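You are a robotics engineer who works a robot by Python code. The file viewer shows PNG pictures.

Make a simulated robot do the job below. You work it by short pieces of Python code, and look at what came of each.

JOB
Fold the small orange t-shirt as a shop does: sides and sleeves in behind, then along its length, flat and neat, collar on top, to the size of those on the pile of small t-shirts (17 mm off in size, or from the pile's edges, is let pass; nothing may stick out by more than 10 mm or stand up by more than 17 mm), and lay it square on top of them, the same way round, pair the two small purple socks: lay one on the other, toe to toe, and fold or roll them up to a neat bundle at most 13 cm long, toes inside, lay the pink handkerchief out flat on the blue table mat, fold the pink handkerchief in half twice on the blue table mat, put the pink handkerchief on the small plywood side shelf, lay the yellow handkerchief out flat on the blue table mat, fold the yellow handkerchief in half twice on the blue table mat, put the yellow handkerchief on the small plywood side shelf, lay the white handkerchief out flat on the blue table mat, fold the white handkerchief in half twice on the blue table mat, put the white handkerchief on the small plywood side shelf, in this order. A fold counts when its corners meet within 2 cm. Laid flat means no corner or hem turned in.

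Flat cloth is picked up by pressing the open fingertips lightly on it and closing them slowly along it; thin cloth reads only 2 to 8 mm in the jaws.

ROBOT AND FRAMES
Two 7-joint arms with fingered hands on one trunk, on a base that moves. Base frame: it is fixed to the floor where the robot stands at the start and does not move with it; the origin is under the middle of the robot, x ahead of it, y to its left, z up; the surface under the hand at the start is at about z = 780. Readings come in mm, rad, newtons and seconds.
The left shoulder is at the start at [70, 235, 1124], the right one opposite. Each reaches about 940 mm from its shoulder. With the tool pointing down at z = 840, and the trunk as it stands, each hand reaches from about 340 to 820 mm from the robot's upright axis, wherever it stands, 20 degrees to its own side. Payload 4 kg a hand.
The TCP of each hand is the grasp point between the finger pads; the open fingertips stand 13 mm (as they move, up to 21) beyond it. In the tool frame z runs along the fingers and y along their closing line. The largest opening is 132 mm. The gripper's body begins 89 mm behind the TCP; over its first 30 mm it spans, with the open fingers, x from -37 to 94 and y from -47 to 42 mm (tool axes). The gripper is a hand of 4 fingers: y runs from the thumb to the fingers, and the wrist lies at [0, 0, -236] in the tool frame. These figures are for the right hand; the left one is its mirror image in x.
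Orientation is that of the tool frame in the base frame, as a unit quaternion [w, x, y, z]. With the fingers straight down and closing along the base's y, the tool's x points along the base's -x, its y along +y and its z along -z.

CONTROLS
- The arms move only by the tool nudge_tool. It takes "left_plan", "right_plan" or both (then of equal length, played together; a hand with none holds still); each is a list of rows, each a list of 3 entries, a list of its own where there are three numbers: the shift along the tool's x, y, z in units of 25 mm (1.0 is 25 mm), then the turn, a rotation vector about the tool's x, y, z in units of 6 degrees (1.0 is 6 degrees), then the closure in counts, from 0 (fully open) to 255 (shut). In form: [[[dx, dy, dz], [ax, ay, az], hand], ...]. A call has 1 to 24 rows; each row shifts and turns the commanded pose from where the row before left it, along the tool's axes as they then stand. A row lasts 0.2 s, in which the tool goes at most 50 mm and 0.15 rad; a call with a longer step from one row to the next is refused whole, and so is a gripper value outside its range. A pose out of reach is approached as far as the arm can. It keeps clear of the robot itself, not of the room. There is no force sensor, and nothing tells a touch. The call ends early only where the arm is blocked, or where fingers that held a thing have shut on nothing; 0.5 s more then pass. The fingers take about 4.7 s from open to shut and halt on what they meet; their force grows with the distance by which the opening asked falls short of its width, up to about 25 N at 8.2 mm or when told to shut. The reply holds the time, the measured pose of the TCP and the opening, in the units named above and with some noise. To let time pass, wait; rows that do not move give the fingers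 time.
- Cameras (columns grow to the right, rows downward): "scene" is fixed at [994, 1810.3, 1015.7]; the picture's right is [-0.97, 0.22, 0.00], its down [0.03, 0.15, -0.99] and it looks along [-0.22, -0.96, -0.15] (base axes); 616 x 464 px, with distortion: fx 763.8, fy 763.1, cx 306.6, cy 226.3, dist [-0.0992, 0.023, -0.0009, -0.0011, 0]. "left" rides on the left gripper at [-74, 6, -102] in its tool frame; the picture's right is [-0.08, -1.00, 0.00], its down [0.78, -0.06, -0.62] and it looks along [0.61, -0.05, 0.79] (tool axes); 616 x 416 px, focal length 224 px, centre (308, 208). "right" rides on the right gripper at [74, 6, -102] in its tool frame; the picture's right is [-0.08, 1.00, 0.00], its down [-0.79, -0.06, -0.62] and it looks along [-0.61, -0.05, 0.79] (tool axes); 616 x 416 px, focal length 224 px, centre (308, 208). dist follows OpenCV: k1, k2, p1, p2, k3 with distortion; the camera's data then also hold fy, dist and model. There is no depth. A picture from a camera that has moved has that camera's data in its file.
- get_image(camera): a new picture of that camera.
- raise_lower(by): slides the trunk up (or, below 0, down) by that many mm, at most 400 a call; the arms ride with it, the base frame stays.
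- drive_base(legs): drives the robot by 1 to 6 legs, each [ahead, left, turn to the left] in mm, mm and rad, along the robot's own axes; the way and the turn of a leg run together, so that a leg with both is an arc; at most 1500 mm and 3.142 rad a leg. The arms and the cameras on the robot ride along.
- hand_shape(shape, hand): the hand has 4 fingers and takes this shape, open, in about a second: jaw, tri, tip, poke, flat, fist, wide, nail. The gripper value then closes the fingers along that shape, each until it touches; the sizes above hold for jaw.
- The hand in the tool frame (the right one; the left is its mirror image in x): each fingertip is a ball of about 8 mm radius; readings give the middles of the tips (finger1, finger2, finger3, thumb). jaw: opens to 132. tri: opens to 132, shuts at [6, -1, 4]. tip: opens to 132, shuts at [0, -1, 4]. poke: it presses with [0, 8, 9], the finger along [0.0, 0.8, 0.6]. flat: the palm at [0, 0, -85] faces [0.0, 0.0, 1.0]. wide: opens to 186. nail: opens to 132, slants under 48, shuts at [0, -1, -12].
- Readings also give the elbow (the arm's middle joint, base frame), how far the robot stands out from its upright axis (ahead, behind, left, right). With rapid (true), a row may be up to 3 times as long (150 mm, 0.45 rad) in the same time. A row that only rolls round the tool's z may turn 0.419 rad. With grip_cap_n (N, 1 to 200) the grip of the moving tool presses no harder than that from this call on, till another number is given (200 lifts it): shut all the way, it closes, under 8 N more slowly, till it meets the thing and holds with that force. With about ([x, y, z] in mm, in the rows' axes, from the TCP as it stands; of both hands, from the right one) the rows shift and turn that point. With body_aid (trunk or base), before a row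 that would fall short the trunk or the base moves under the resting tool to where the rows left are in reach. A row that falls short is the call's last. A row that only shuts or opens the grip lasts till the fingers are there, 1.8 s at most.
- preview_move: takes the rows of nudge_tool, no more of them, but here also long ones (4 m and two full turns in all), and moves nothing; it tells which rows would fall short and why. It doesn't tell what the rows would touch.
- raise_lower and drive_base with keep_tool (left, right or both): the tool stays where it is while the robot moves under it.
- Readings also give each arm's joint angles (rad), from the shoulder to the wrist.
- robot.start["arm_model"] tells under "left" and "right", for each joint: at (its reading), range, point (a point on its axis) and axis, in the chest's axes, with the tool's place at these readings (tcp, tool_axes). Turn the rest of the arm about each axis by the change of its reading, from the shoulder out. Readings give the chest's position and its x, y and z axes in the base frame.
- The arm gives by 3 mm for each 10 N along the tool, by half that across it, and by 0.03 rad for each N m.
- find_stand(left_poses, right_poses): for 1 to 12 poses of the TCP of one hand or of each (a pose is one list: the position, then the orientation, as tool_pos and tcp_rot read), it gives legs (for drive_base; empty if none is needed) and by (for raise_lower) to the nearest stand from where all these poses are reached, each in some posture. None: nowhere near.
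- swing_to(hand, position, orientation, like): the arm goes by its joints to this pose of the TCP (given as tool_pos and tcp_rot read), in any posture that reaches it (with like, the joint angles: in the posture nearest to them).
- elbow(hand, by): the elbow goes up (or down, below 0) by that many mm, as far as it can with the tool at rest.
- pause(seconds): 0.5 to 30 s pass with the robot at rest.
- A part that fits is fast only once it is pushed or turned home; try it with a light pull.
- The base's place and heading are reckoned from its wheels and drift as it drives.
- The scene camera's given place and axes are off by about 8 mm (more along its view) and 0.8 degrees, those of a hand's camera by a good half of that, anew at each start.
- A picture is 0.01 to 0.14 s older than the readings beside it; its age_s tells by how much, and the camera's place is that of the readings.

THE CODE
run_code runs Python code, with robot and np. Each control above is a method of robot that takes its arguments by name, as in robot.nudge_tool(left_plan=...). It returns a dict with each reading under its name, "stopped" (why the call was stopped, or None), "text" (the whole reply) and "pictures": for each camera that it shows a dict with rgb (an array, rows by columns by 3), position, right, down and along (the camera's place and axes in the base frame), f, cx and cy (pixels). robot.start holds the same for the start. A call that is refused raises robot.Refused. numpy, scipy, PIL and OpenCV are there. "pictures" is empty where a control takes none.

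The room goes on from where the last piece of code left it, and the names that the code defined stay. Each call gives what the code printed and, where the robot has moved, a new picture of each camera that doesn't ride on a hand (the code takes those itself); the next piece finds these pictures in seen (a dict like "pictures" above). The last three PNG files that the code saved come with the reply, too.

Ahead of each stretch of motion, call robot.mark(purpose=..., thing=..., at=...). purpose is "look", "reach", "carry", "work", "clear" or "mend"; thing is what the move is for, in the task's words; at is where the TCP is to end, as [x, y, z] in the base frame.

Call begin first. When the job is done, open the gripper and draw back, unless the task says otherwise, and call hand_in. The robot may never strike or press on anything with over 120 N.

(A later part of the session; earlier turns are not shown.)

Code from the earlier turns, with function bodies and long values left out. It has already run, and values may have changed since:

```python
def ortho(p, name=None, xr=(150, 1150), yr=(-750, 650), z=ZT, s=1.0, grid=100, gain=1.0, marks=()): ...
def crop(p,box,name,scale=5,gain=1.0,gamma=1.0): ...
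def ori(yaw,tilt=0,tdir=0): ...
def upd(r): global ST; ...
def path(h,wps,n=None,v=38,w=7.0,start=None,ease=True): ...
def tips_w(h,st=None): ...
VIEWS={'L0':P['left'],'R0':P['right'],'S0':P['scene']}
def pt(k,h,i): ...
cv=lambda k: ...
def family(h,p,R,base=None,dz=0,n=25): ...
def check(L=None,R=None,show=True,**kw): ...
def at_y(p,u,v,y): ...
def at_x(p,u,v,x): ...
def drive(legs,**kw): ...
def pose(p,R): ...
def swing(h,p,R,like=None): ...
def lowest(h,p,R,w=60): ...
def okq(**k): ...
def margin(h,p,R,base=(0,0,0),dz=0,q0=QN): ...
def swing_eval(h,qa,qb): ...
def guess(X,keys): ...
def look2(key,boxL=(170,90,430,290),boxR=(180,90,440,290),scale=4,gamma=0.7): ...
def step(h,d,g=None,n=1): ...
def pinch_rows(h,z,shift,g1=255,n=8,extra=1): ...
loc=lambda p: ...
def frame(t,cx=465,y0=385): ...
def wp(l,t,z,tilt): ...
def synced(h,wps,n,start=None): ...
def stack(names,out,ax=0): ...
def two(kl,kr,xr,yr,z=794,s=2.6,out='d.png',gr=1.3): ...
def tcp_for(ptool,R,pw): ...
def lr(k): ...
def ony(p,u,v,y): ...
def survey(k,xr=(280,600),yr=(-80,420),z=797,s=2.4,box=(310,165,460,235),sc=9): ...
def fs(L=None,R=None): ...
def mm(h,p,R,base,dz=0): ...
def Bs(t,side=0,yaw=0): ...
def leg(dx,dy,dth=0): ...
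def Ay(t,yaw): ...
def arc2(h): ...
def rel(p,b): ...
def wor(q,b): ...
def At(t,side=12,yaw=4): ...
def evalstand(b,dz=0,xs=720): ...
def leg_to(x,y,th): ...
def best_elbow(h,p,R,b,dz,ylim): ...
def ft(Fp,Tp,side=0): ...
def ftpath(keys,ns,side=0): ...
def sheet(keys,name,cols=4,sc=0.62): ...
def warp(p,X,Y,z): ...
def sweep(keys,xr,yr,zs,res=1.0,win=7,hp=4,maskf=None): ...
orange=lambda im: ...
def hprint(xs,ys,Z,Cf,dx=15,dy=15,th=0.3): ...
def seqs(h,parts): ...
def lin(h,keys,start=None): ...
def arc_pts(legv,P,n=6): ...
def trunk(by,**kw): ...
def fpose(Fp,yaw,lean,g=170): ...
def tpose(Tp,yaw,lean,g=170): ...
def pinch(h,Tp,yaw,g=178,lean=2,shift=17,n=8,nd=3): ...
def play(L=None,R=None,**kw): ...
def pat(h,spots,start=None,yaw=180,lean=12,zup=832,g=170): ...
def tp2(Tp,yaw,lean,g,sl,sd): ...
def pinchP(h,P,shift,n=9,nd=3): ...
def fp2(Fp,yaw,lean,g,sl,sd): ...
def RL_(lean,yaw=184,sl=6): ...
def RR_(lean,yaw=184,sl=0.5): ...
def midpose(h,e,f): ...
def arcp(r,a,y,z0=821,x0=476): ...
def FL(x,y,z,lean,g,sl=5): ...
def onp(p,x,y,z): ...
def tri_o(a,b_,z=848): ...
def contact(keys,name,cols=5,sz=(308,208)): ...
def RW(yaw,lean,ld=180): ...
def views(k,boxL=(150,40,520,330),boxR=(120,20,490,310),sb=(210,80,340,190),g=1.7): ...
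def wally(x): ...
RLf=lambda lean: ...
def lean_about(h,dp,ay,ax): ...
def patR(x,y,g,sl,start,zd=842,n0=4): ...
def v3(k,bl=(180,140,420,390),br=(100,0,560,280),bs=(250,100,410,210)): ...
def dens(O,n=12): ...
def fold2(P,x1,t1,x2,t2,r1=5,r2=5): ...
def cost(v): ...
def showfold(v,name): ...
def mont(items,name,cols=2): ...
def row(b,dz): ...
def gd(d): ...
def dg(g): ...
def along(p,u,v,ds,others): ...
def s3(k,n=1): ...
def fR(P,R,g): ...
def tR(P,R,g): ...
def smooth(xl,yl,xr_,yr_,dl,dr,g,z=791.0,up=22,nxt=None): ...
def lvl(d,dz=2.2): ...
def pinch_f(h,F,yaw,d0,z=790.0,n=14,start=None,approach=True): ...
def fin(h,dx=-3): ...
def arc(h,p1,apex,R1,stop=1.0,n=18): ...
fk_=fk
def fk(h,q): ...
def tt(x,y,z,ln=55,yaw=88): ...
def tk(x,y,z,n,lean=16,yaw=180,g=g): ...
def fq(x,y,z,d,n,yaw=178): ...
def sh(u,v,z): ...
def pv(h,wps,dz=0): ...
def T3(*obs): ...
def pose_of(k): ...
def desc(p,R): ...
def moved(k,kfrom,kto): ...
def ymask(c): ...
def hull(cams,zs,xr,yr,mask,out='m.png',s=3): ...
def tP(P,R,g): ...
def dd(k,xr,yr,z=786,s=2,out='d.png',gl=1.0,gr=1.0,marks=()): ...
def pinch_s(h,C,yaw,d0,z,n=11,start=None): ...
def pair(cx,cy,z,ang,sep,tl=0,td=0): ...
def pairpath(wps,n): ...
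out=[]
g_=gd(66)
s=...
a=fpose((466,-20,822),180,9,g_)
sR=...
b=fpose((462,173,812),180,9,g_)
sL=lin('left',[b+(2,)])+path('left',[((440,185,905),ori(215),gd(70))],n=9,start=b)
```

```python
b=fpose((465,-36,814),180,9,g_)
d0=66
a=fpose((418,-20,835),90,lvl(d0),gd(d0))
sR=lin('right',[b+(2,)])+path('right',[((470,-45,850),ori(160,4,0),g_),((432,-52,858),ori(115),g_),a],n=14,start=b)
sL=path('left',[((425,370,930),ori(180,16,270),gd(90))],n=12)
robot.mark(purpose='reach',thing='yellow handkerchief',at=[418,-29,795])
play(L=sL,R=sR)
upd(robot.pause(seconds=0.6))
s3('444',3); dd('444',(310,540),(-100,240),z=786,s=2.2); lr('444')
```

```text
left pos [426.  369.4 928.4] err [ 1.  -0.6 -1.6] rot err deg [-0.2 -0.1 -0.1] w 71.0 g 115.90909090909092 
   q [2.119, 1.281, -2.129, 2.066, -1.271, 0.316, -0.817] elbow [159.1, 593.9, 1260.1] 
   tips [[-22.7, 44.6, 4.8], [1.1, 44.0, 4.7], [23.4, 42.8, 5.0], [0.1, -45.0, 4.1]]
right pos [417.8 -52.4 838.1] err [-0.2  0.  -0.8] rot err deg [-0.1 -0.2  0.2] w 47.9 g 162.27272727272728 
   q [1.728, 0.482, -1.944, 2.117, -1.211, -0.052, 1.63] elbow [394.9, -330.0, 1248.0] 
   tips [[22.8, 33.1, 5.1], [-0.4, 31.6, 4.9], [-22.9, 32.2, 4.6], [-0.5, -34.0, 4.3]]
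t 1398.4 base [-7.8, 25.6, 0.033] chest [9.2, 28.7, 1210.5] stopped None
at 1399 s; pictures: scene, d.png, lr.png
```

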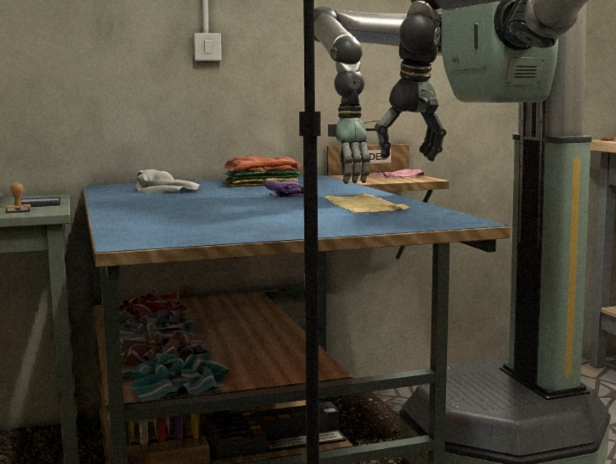

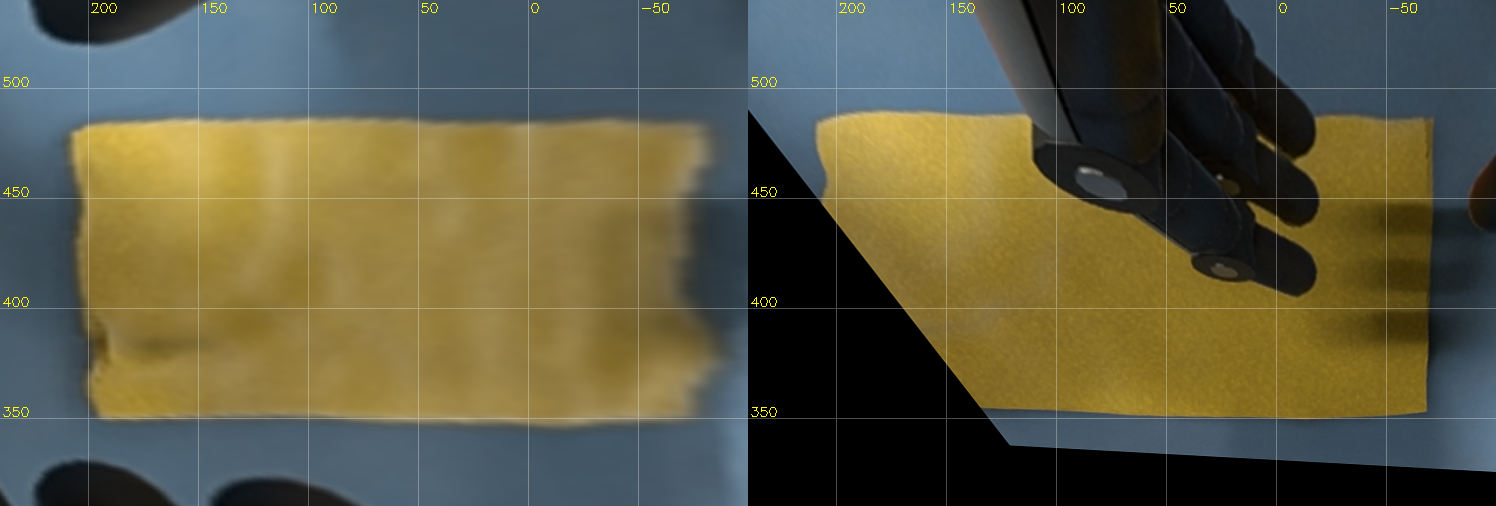

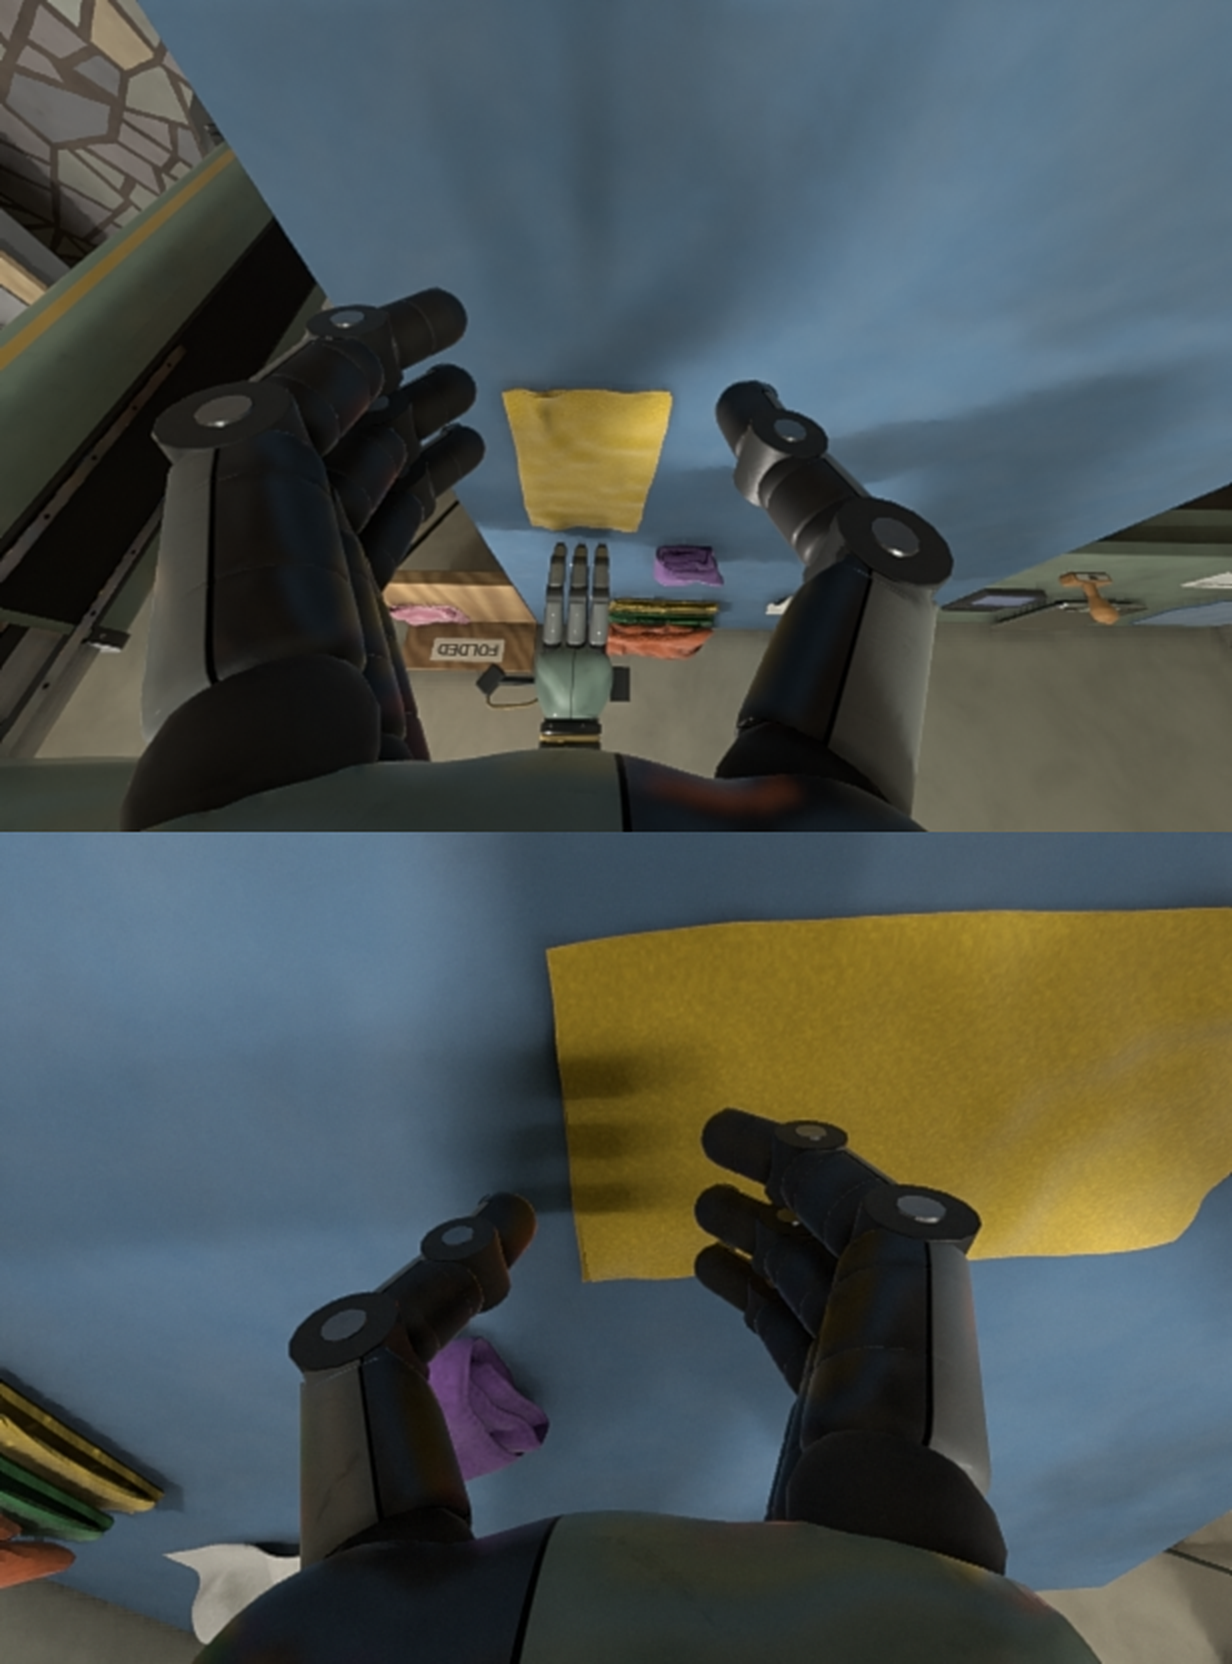

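```python
s=lin('right',[fpose((419,-22,812),90,lvl(d0),gd(d0))+(2,)])
s+=pinch_f('right',(419,-22),90,d0,z=790.3,n=12,start=s[-1])
play(R=s,grip_cap_n=12)
s3('445',2); lr('445'); crop(VIEWS['R445'],(210,60,400,270),'c1.png',scale=5,gain=1.7)
```

```text
right pos [418.8 -30.5 794.9] err [-0.2  0.2  0.3] rot err deg [ 0.2 -0.   0.1] w 10.5 g 255.0 
   q [1.627, 0.454, -1.979, 2.039, -1.114, -0.138, 1.573] elbow [400.9, -321.1, 1216.1] 
   tips [[23.1, 9.2, 2.8], [-0.4, 11.4, 3.3], [-22.6, 9.0, 3.0], [-0.7, -6.9, 0.3]]
t 1403.9 base [-7.8, 25.6, 0.033] chest [8.9, 29.0, 1211.4] stopped None
at 1404 s; pictures: scene, lr.png, c1.png
```

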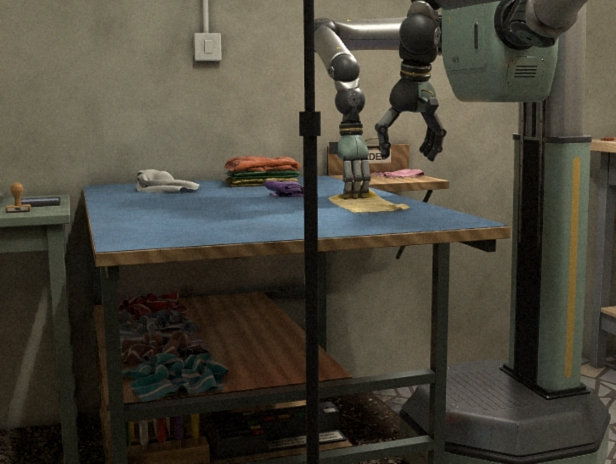

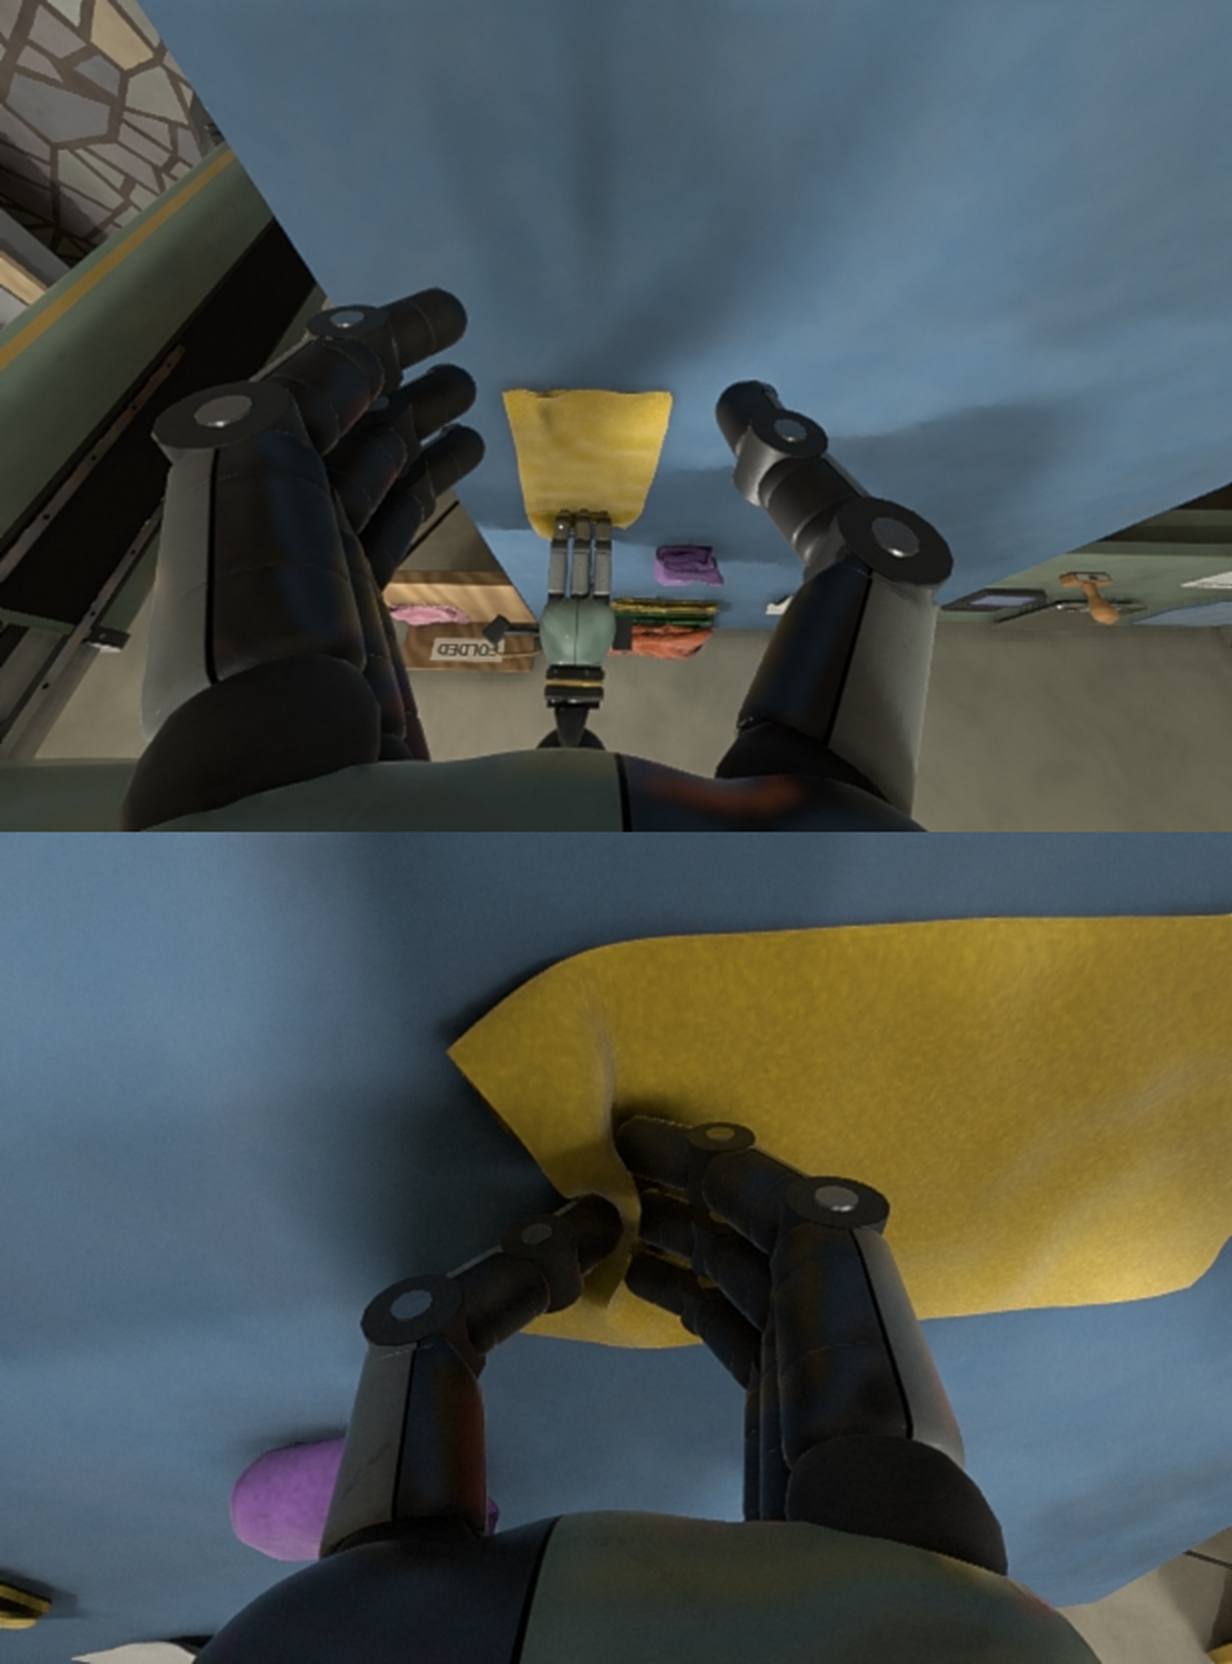

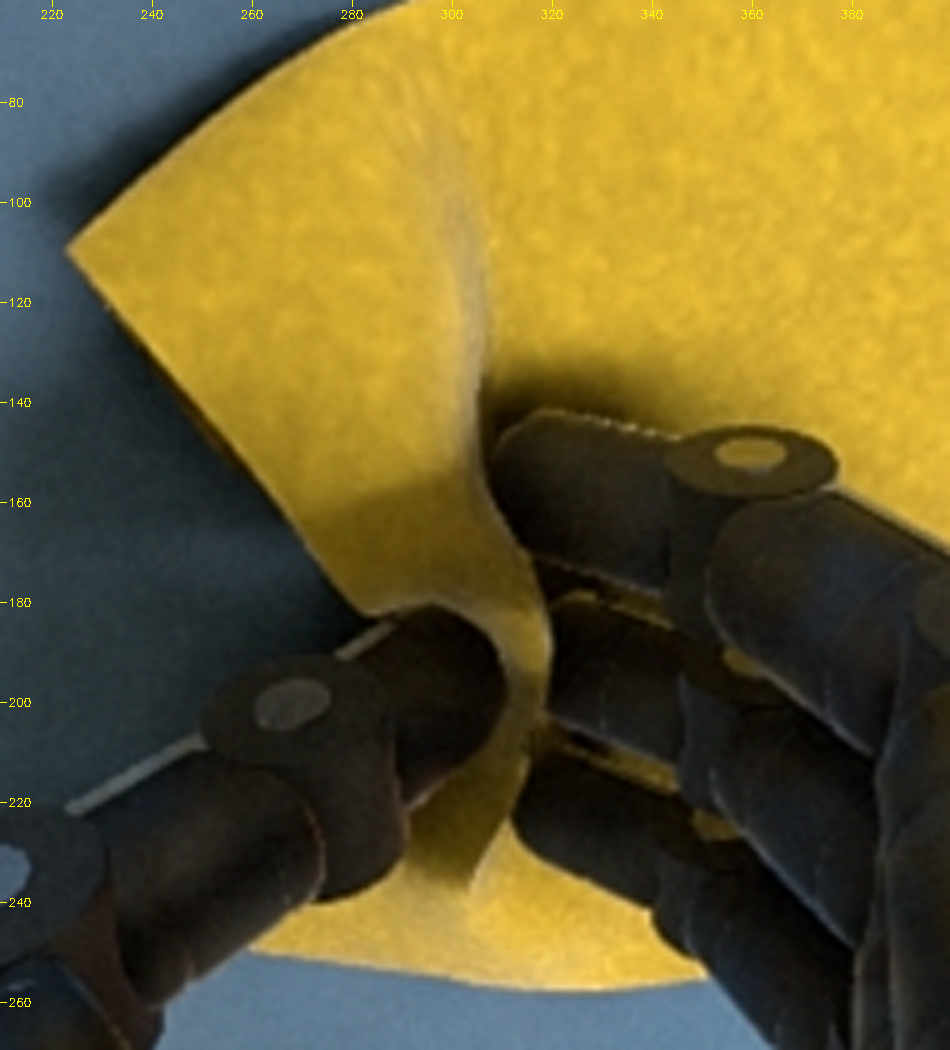

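```python
w=[((419,-20,824),ori(90,0,270),255),((419,18,857),ori(90,3,270),255),((418.5,68,866),ori(90,6,270),255),((418,110,850),ori(90,9,270),255),((417.5,136,822),ori(90,12,270),255)]
s=path('right',w,n=14)
robot.mark(purpose='work',thing='yellow handkerchief',at=[417,150,806])
play(R=s)
s3('446',2); dd('446',(310,540),(0,240),z=789,s=3,gr=1.3); lr('446')
```

```text
right pos [417.2 135.9 821.5] err [-0.3 -0.1 -0.5] rot err deg [-0.2 -0.   0. ] w 3.5 g 255 
   q [1.744, -0.316, -2.023, 1.45, -1.299, 0.257, 1.768] elbow [386.0, -60.0, 1253.1] 
   tips [[23.3, 4.2, 2.9], [0.4, 11.3, 5.0], [-23.3, 3.9, 2.8], [-0.7, -5.3, 1.6]]
t 1407.9 base [-7.8, 25.6, 0.033] chest [9.3, 30.5, 1211.7] stopped None
at 1410 s; pictures: scene, d.png, lr.png
```

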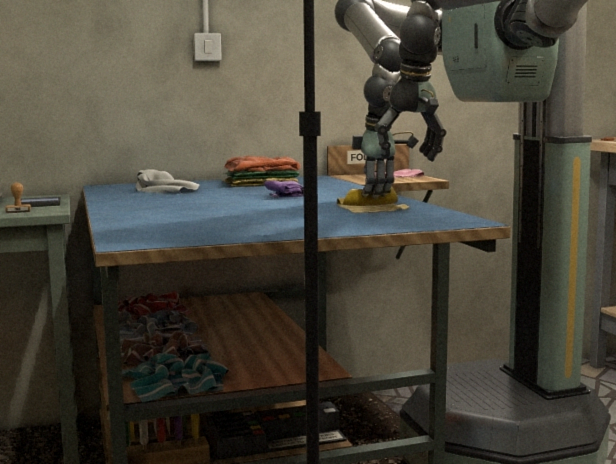

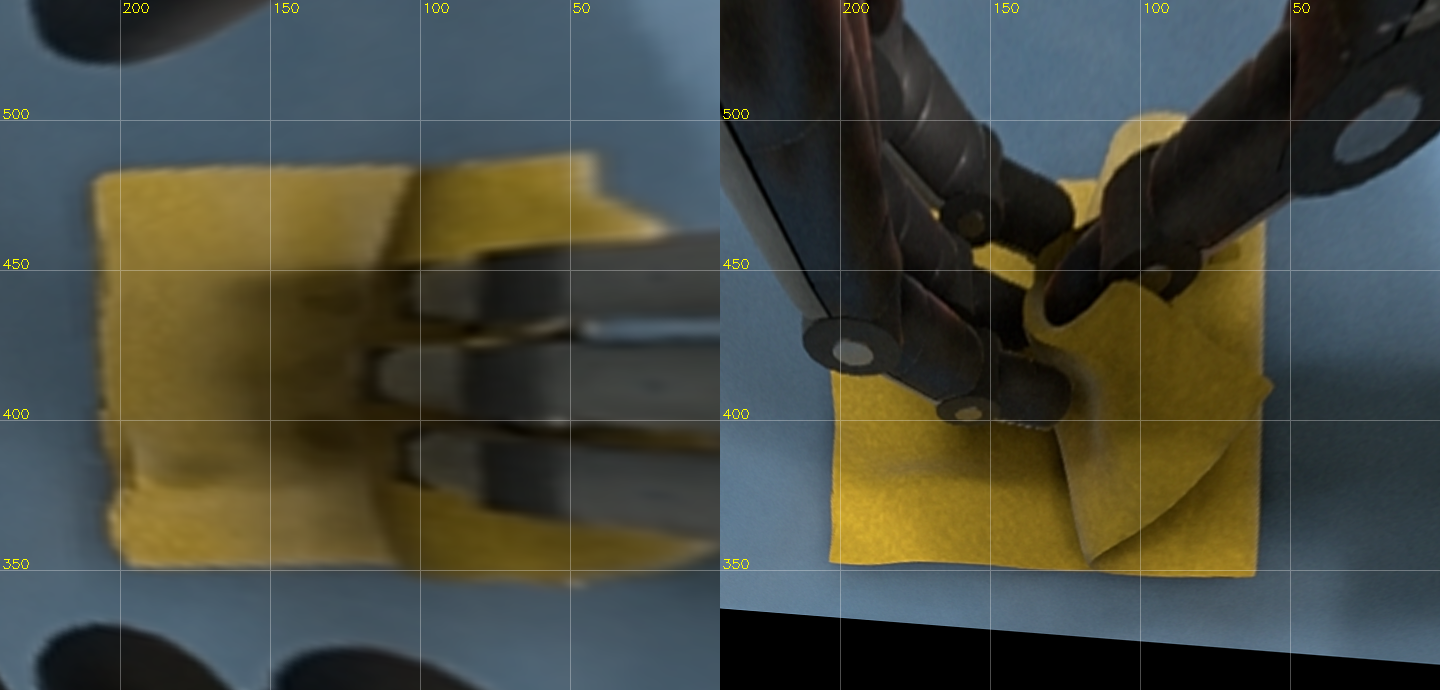

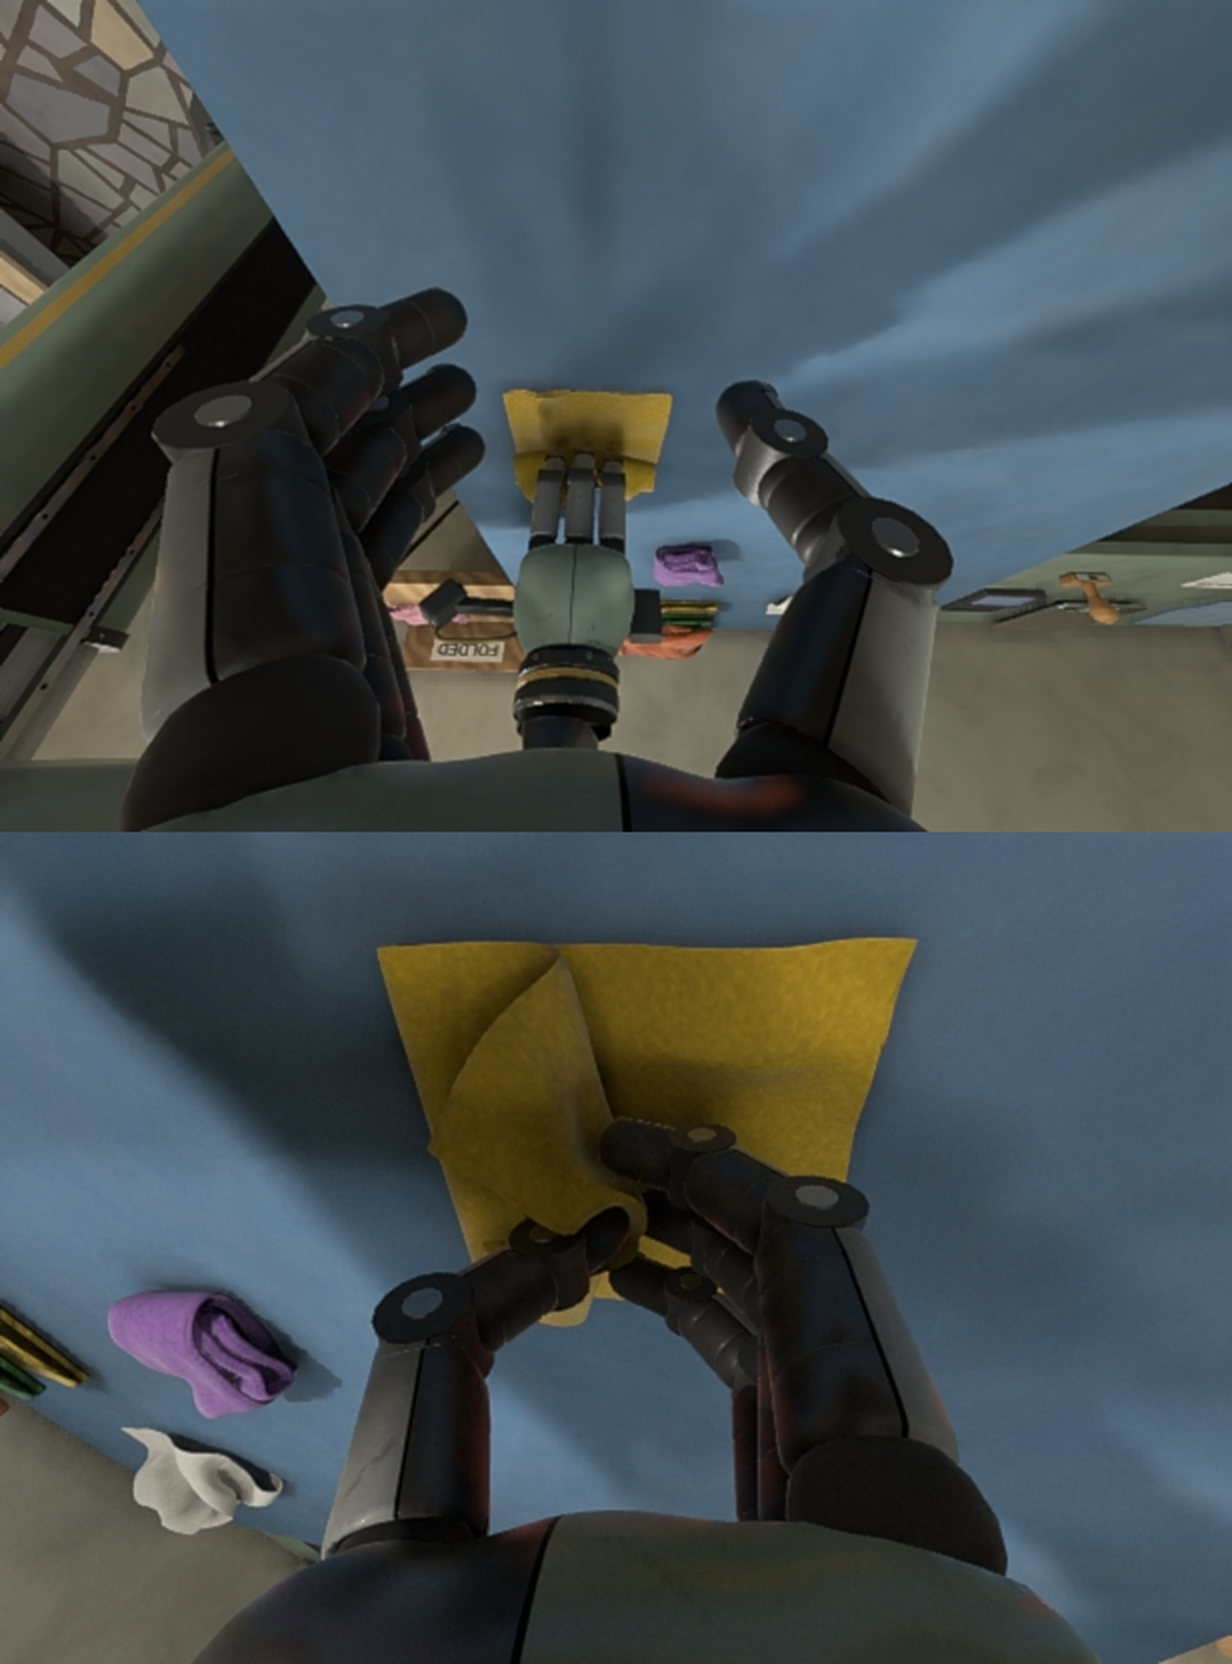

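```python
s=path('right',[((418,152,814),ori(90,11,270),255),((418.5,163,808),ori(90,10,270),255)],n=6)
play(R=s)
s3('447',2); dd('447',(310,540),(0,240),z=789,s=3,gr=1.3); lr('447')
```

```text
right pos [417.7 162.8 807.2] err [-0.8 -0.2 -0.8] rot err deg [-0.2 -0.2  0.2] w 3.5 g 255 
   q [1.733, -0.374, -2.051, 1.375, -1.246, 0.269, 1.763] elbow [377.9, -43.0, 1243.2] 
   tips [[23.3, 4.2, 2.9], [0.4, 11.3, 5.0], [-23.3, 3.9, 2.8], [-0.7, -5.3, 1.6]]
t 1411.2 base [-7.8, 25.6, 0.033] chest [9.0, 30.6, 1208.1] stopped None
at 1411 s; pictures: scene, d.png, lr.png
```

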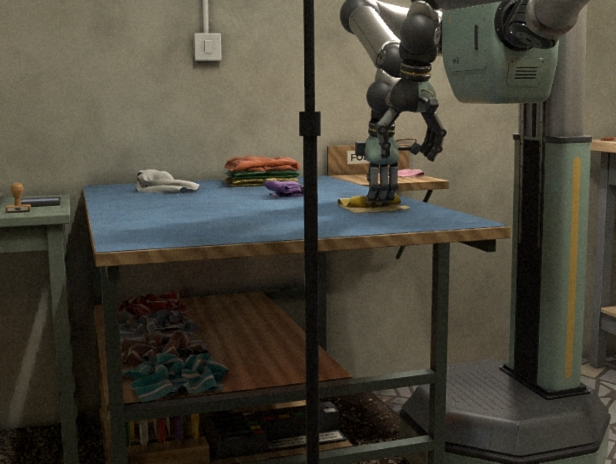

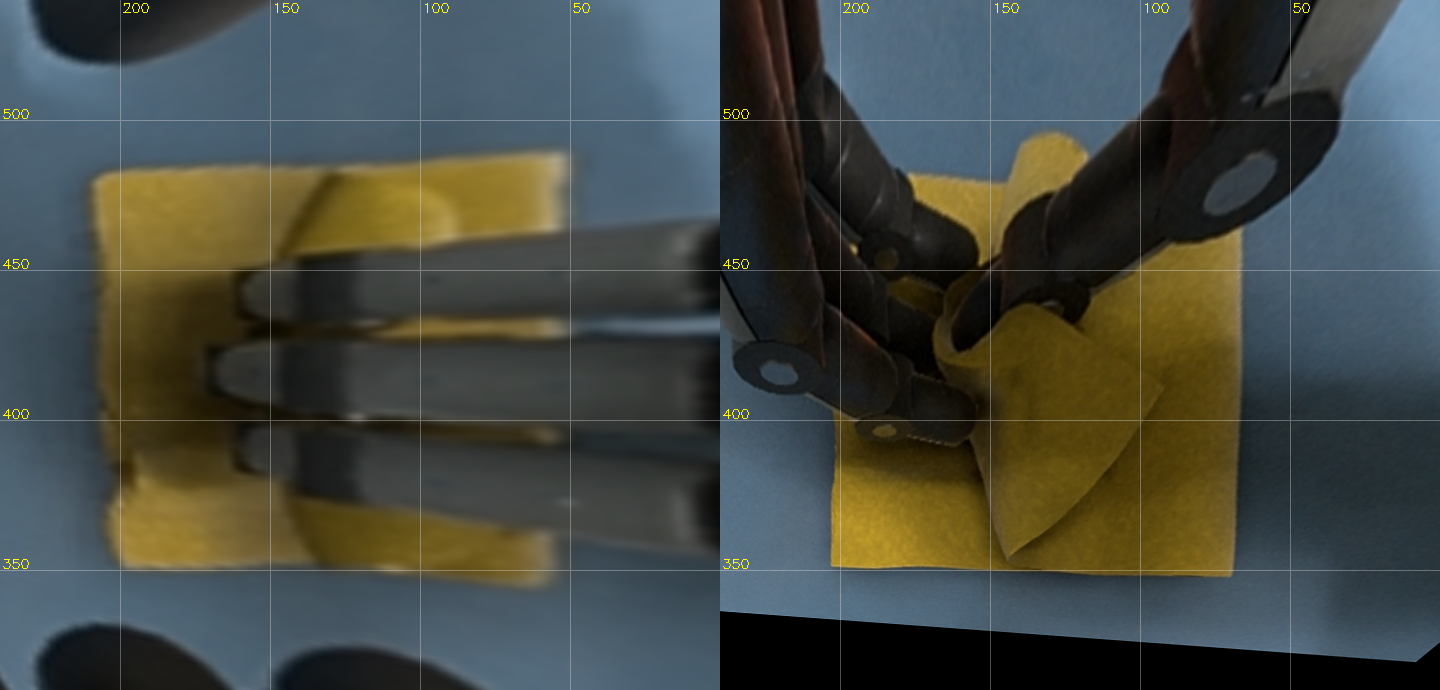

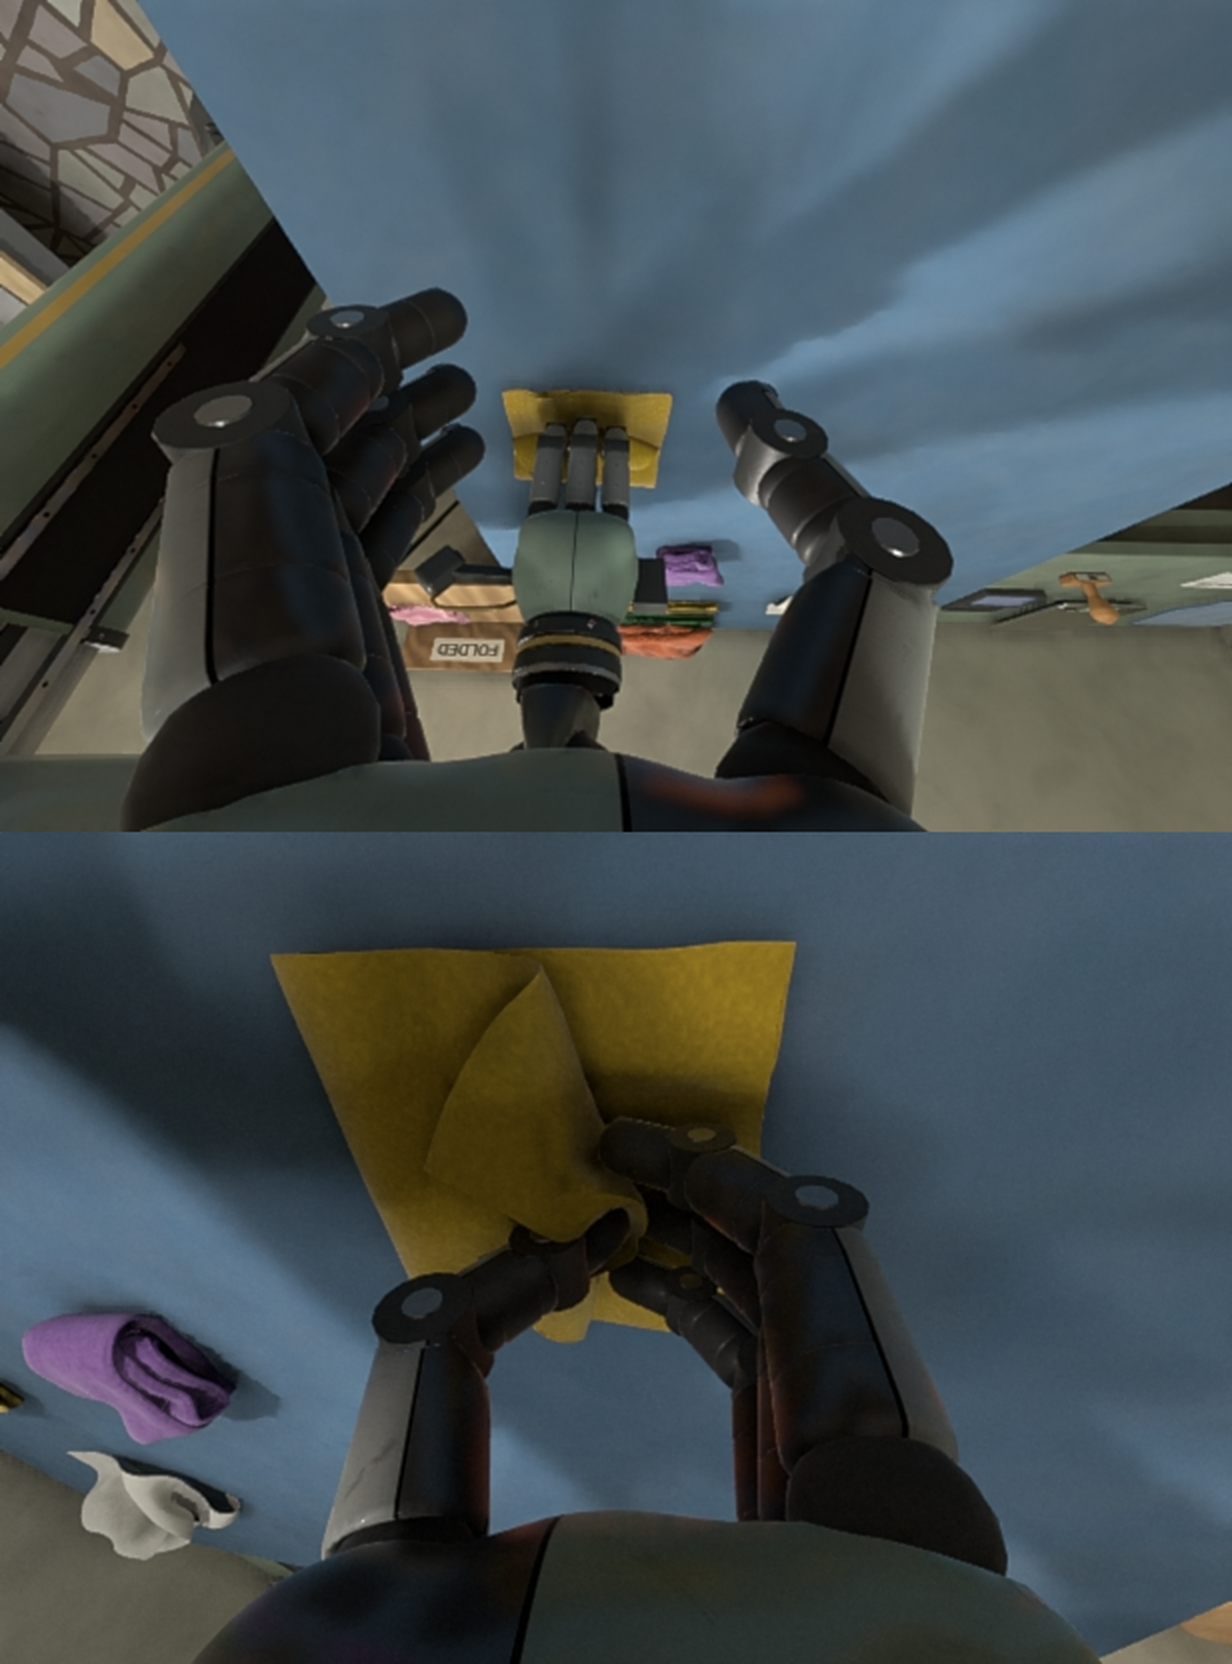

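```python
T=tips_w('right')[3]; print(T)
keys=[tpose((418,157,806),90,l,gd(d))+(2,) for d,l in ((28,-7),(44,-1),(60,4),(76,7))]
keys+=[tpose((418,156,822),90,7,gd(86))+(2,),tpose((418,140,842),90,4,gd(90))+(3,)]
s=lin('right',keys)
robot.mark(purpose='clear',thing='yellow handkerchief',at=[float(v) for v in s[-1][0]])
play(R=s)
s3('448',2); dd('448',(310,540),(0,240),z=789,s=3,gr=1.3); lr('448');crop(VIEWS['S448'],(320,175,430,225),'c2.png',scale=10,gain=1.4)
```

```text
[418.4 157.3 806.6]
right pos [417.3 185.1 848.2] err [-0.7 -0.2 -0.8] rot err deg [ 0.2 -0.   0.2] w 57.7 g 115.90909090909092 
   q [1.759, -0.164, -1.908, 1.599, -1.127, 0.145, 1.806] elbow [402.2, -109.0, 1259.9] 
   tips [[22.8, 37.8, 5.8], [0.3, 35.9, 5.7], [-23.7, 36.7, 5.7], [0.1, -38.2, 3.6]]
t 1414.3 base [-7.8, 25.6, 0.033] chest [9.1, 29.9, 1208.2] stopped None
at 1414 s; pictures: scene, d.png, lr.png, c2.png
```

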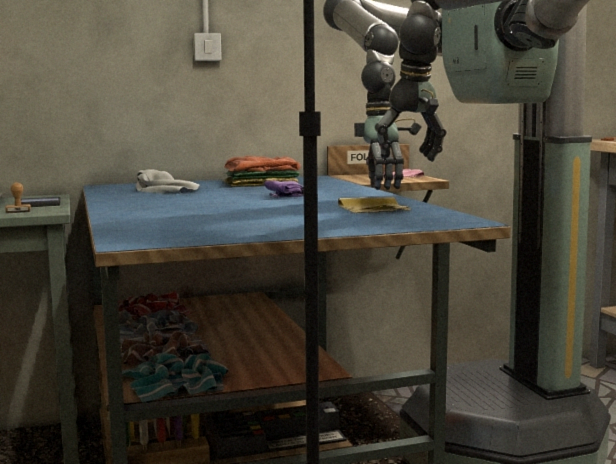

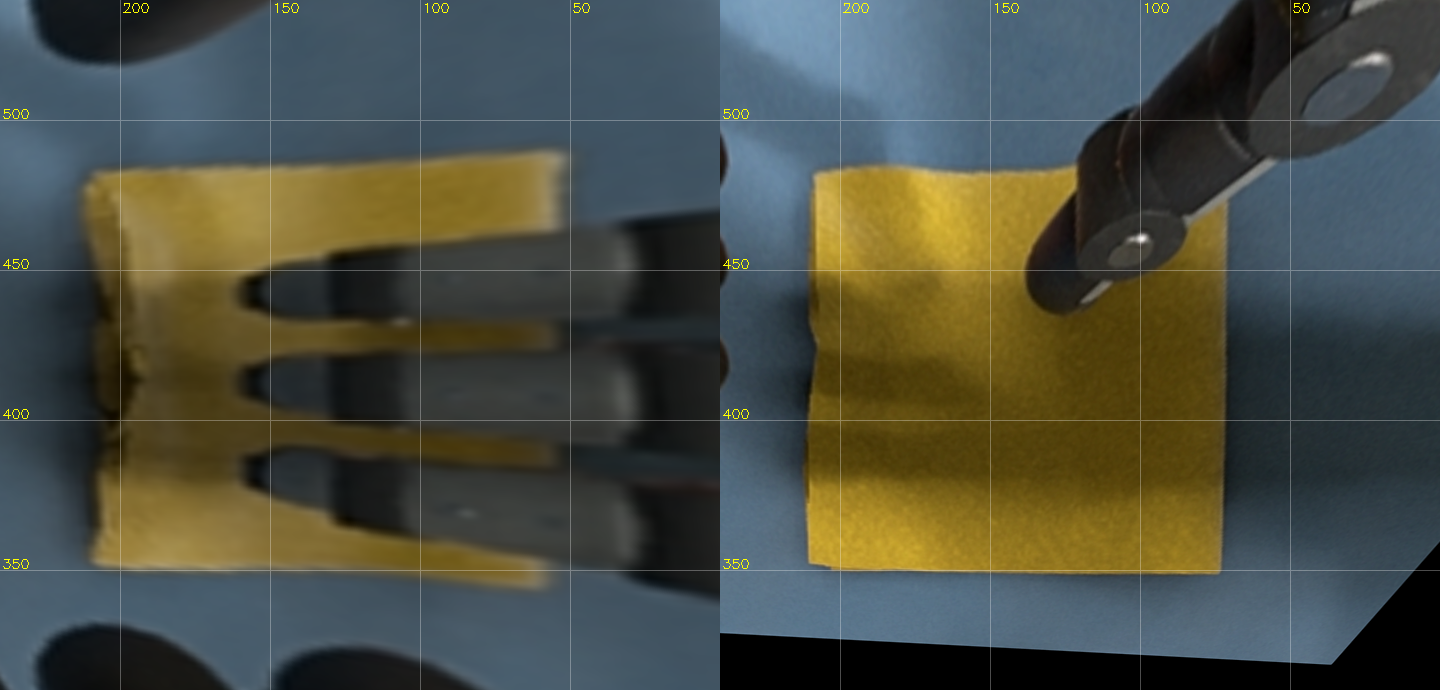

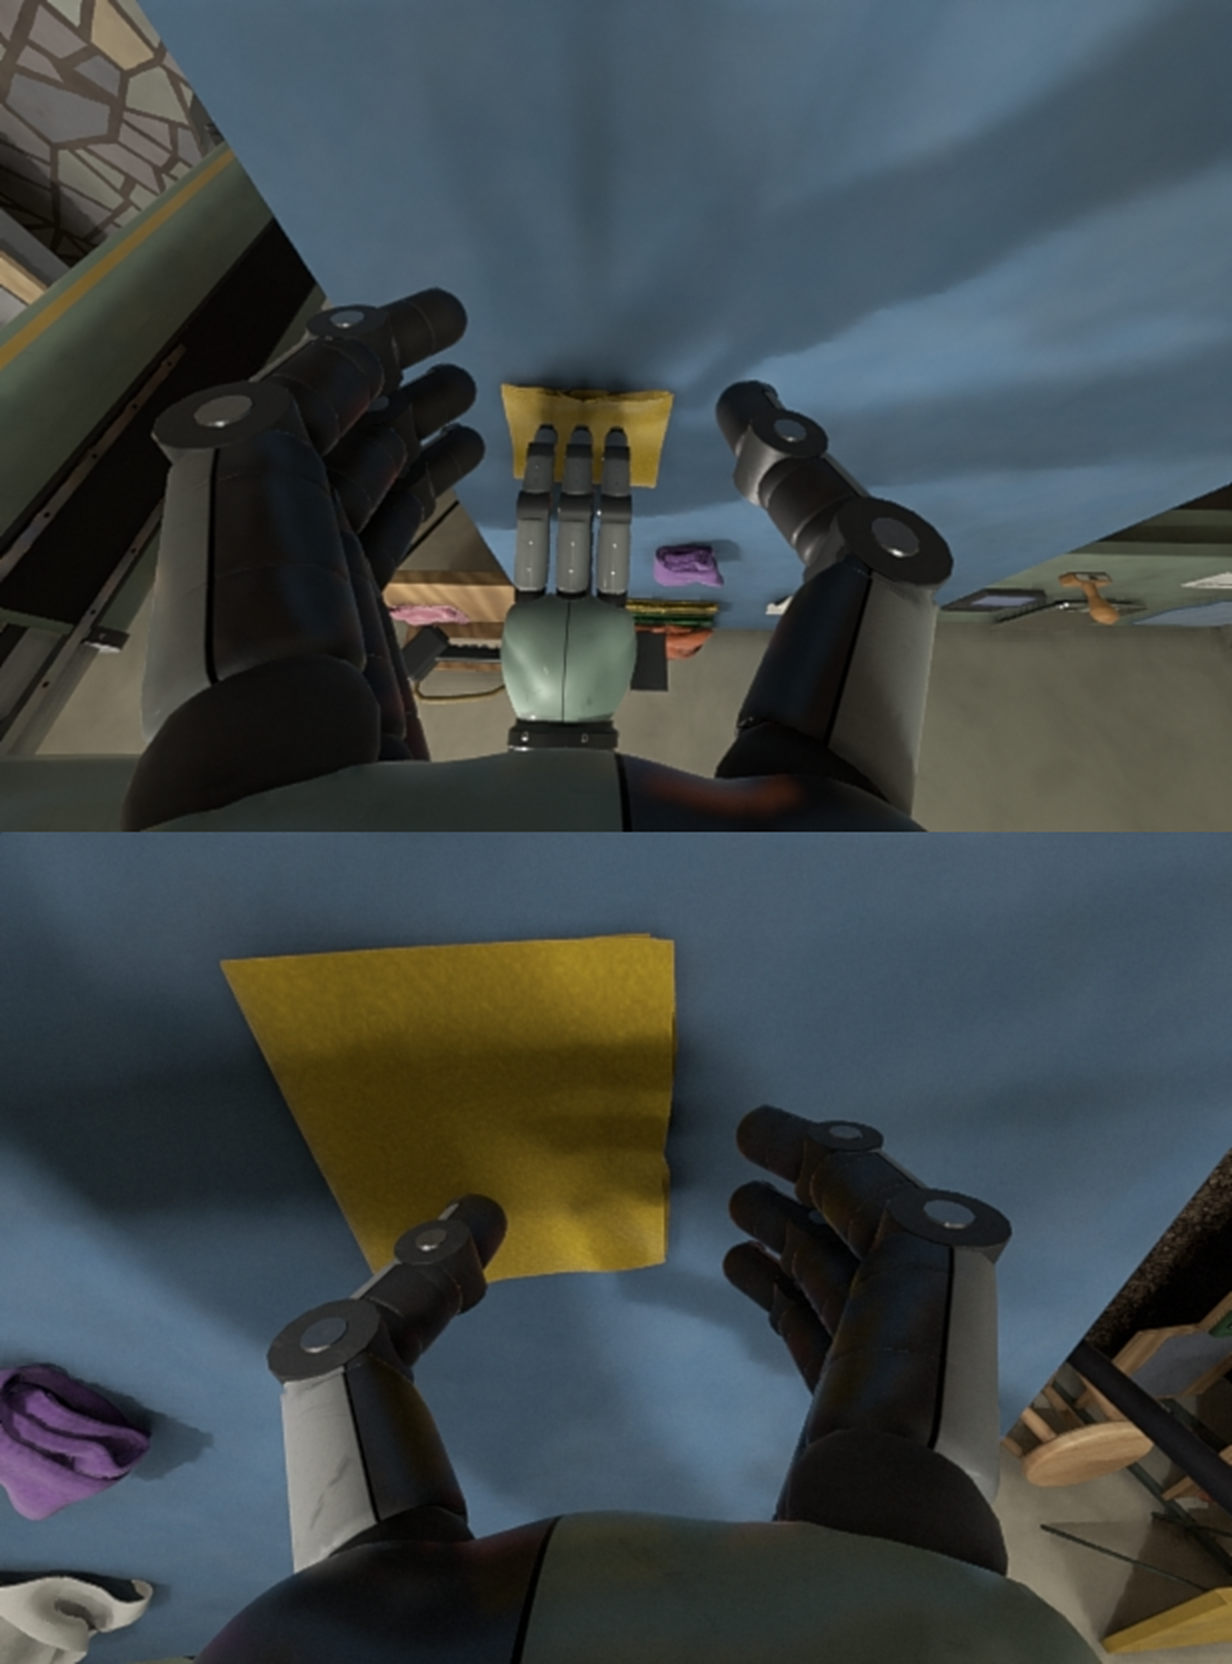

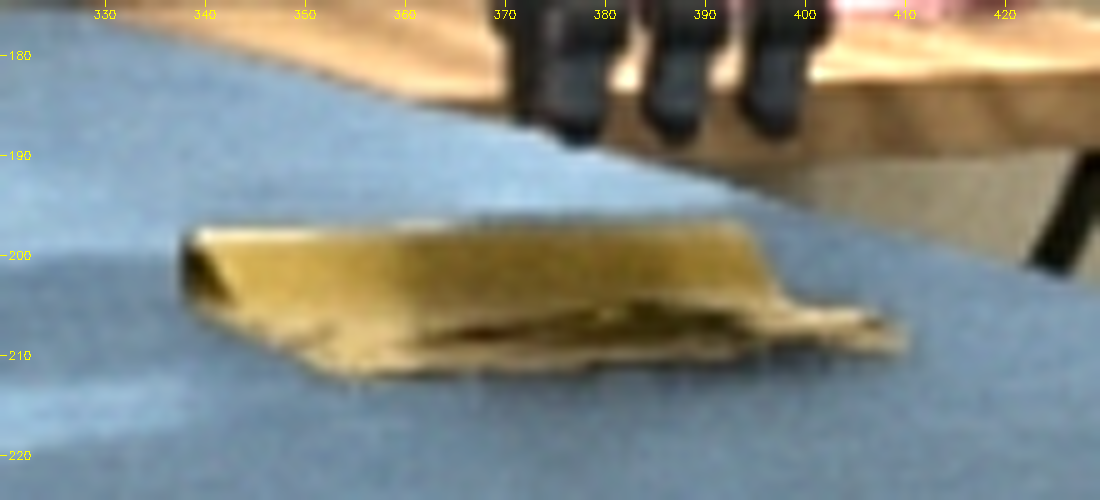

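```python
a=fpose((417,118,850),90,0,gd(70))
robot.mark(purpose='reach',thing='yellow handkerchief',at=[417,109,795])
play(R=path('right',[a],n=6),quiet=True)
upd(robot.pause(seconds=1.0))
s3('449',4); crop(VIEWS['L449'],(240,180,350,255),'c3.png',scale=10,gain=1.4)
ortho(cv('R449'),'o1.png',xr=(330,510),yr=(40,240),z=789,s=4,grid=20,gain=1.5)
```

```text
at 1417 s; pictures: scene, c3.png, o1.png
```

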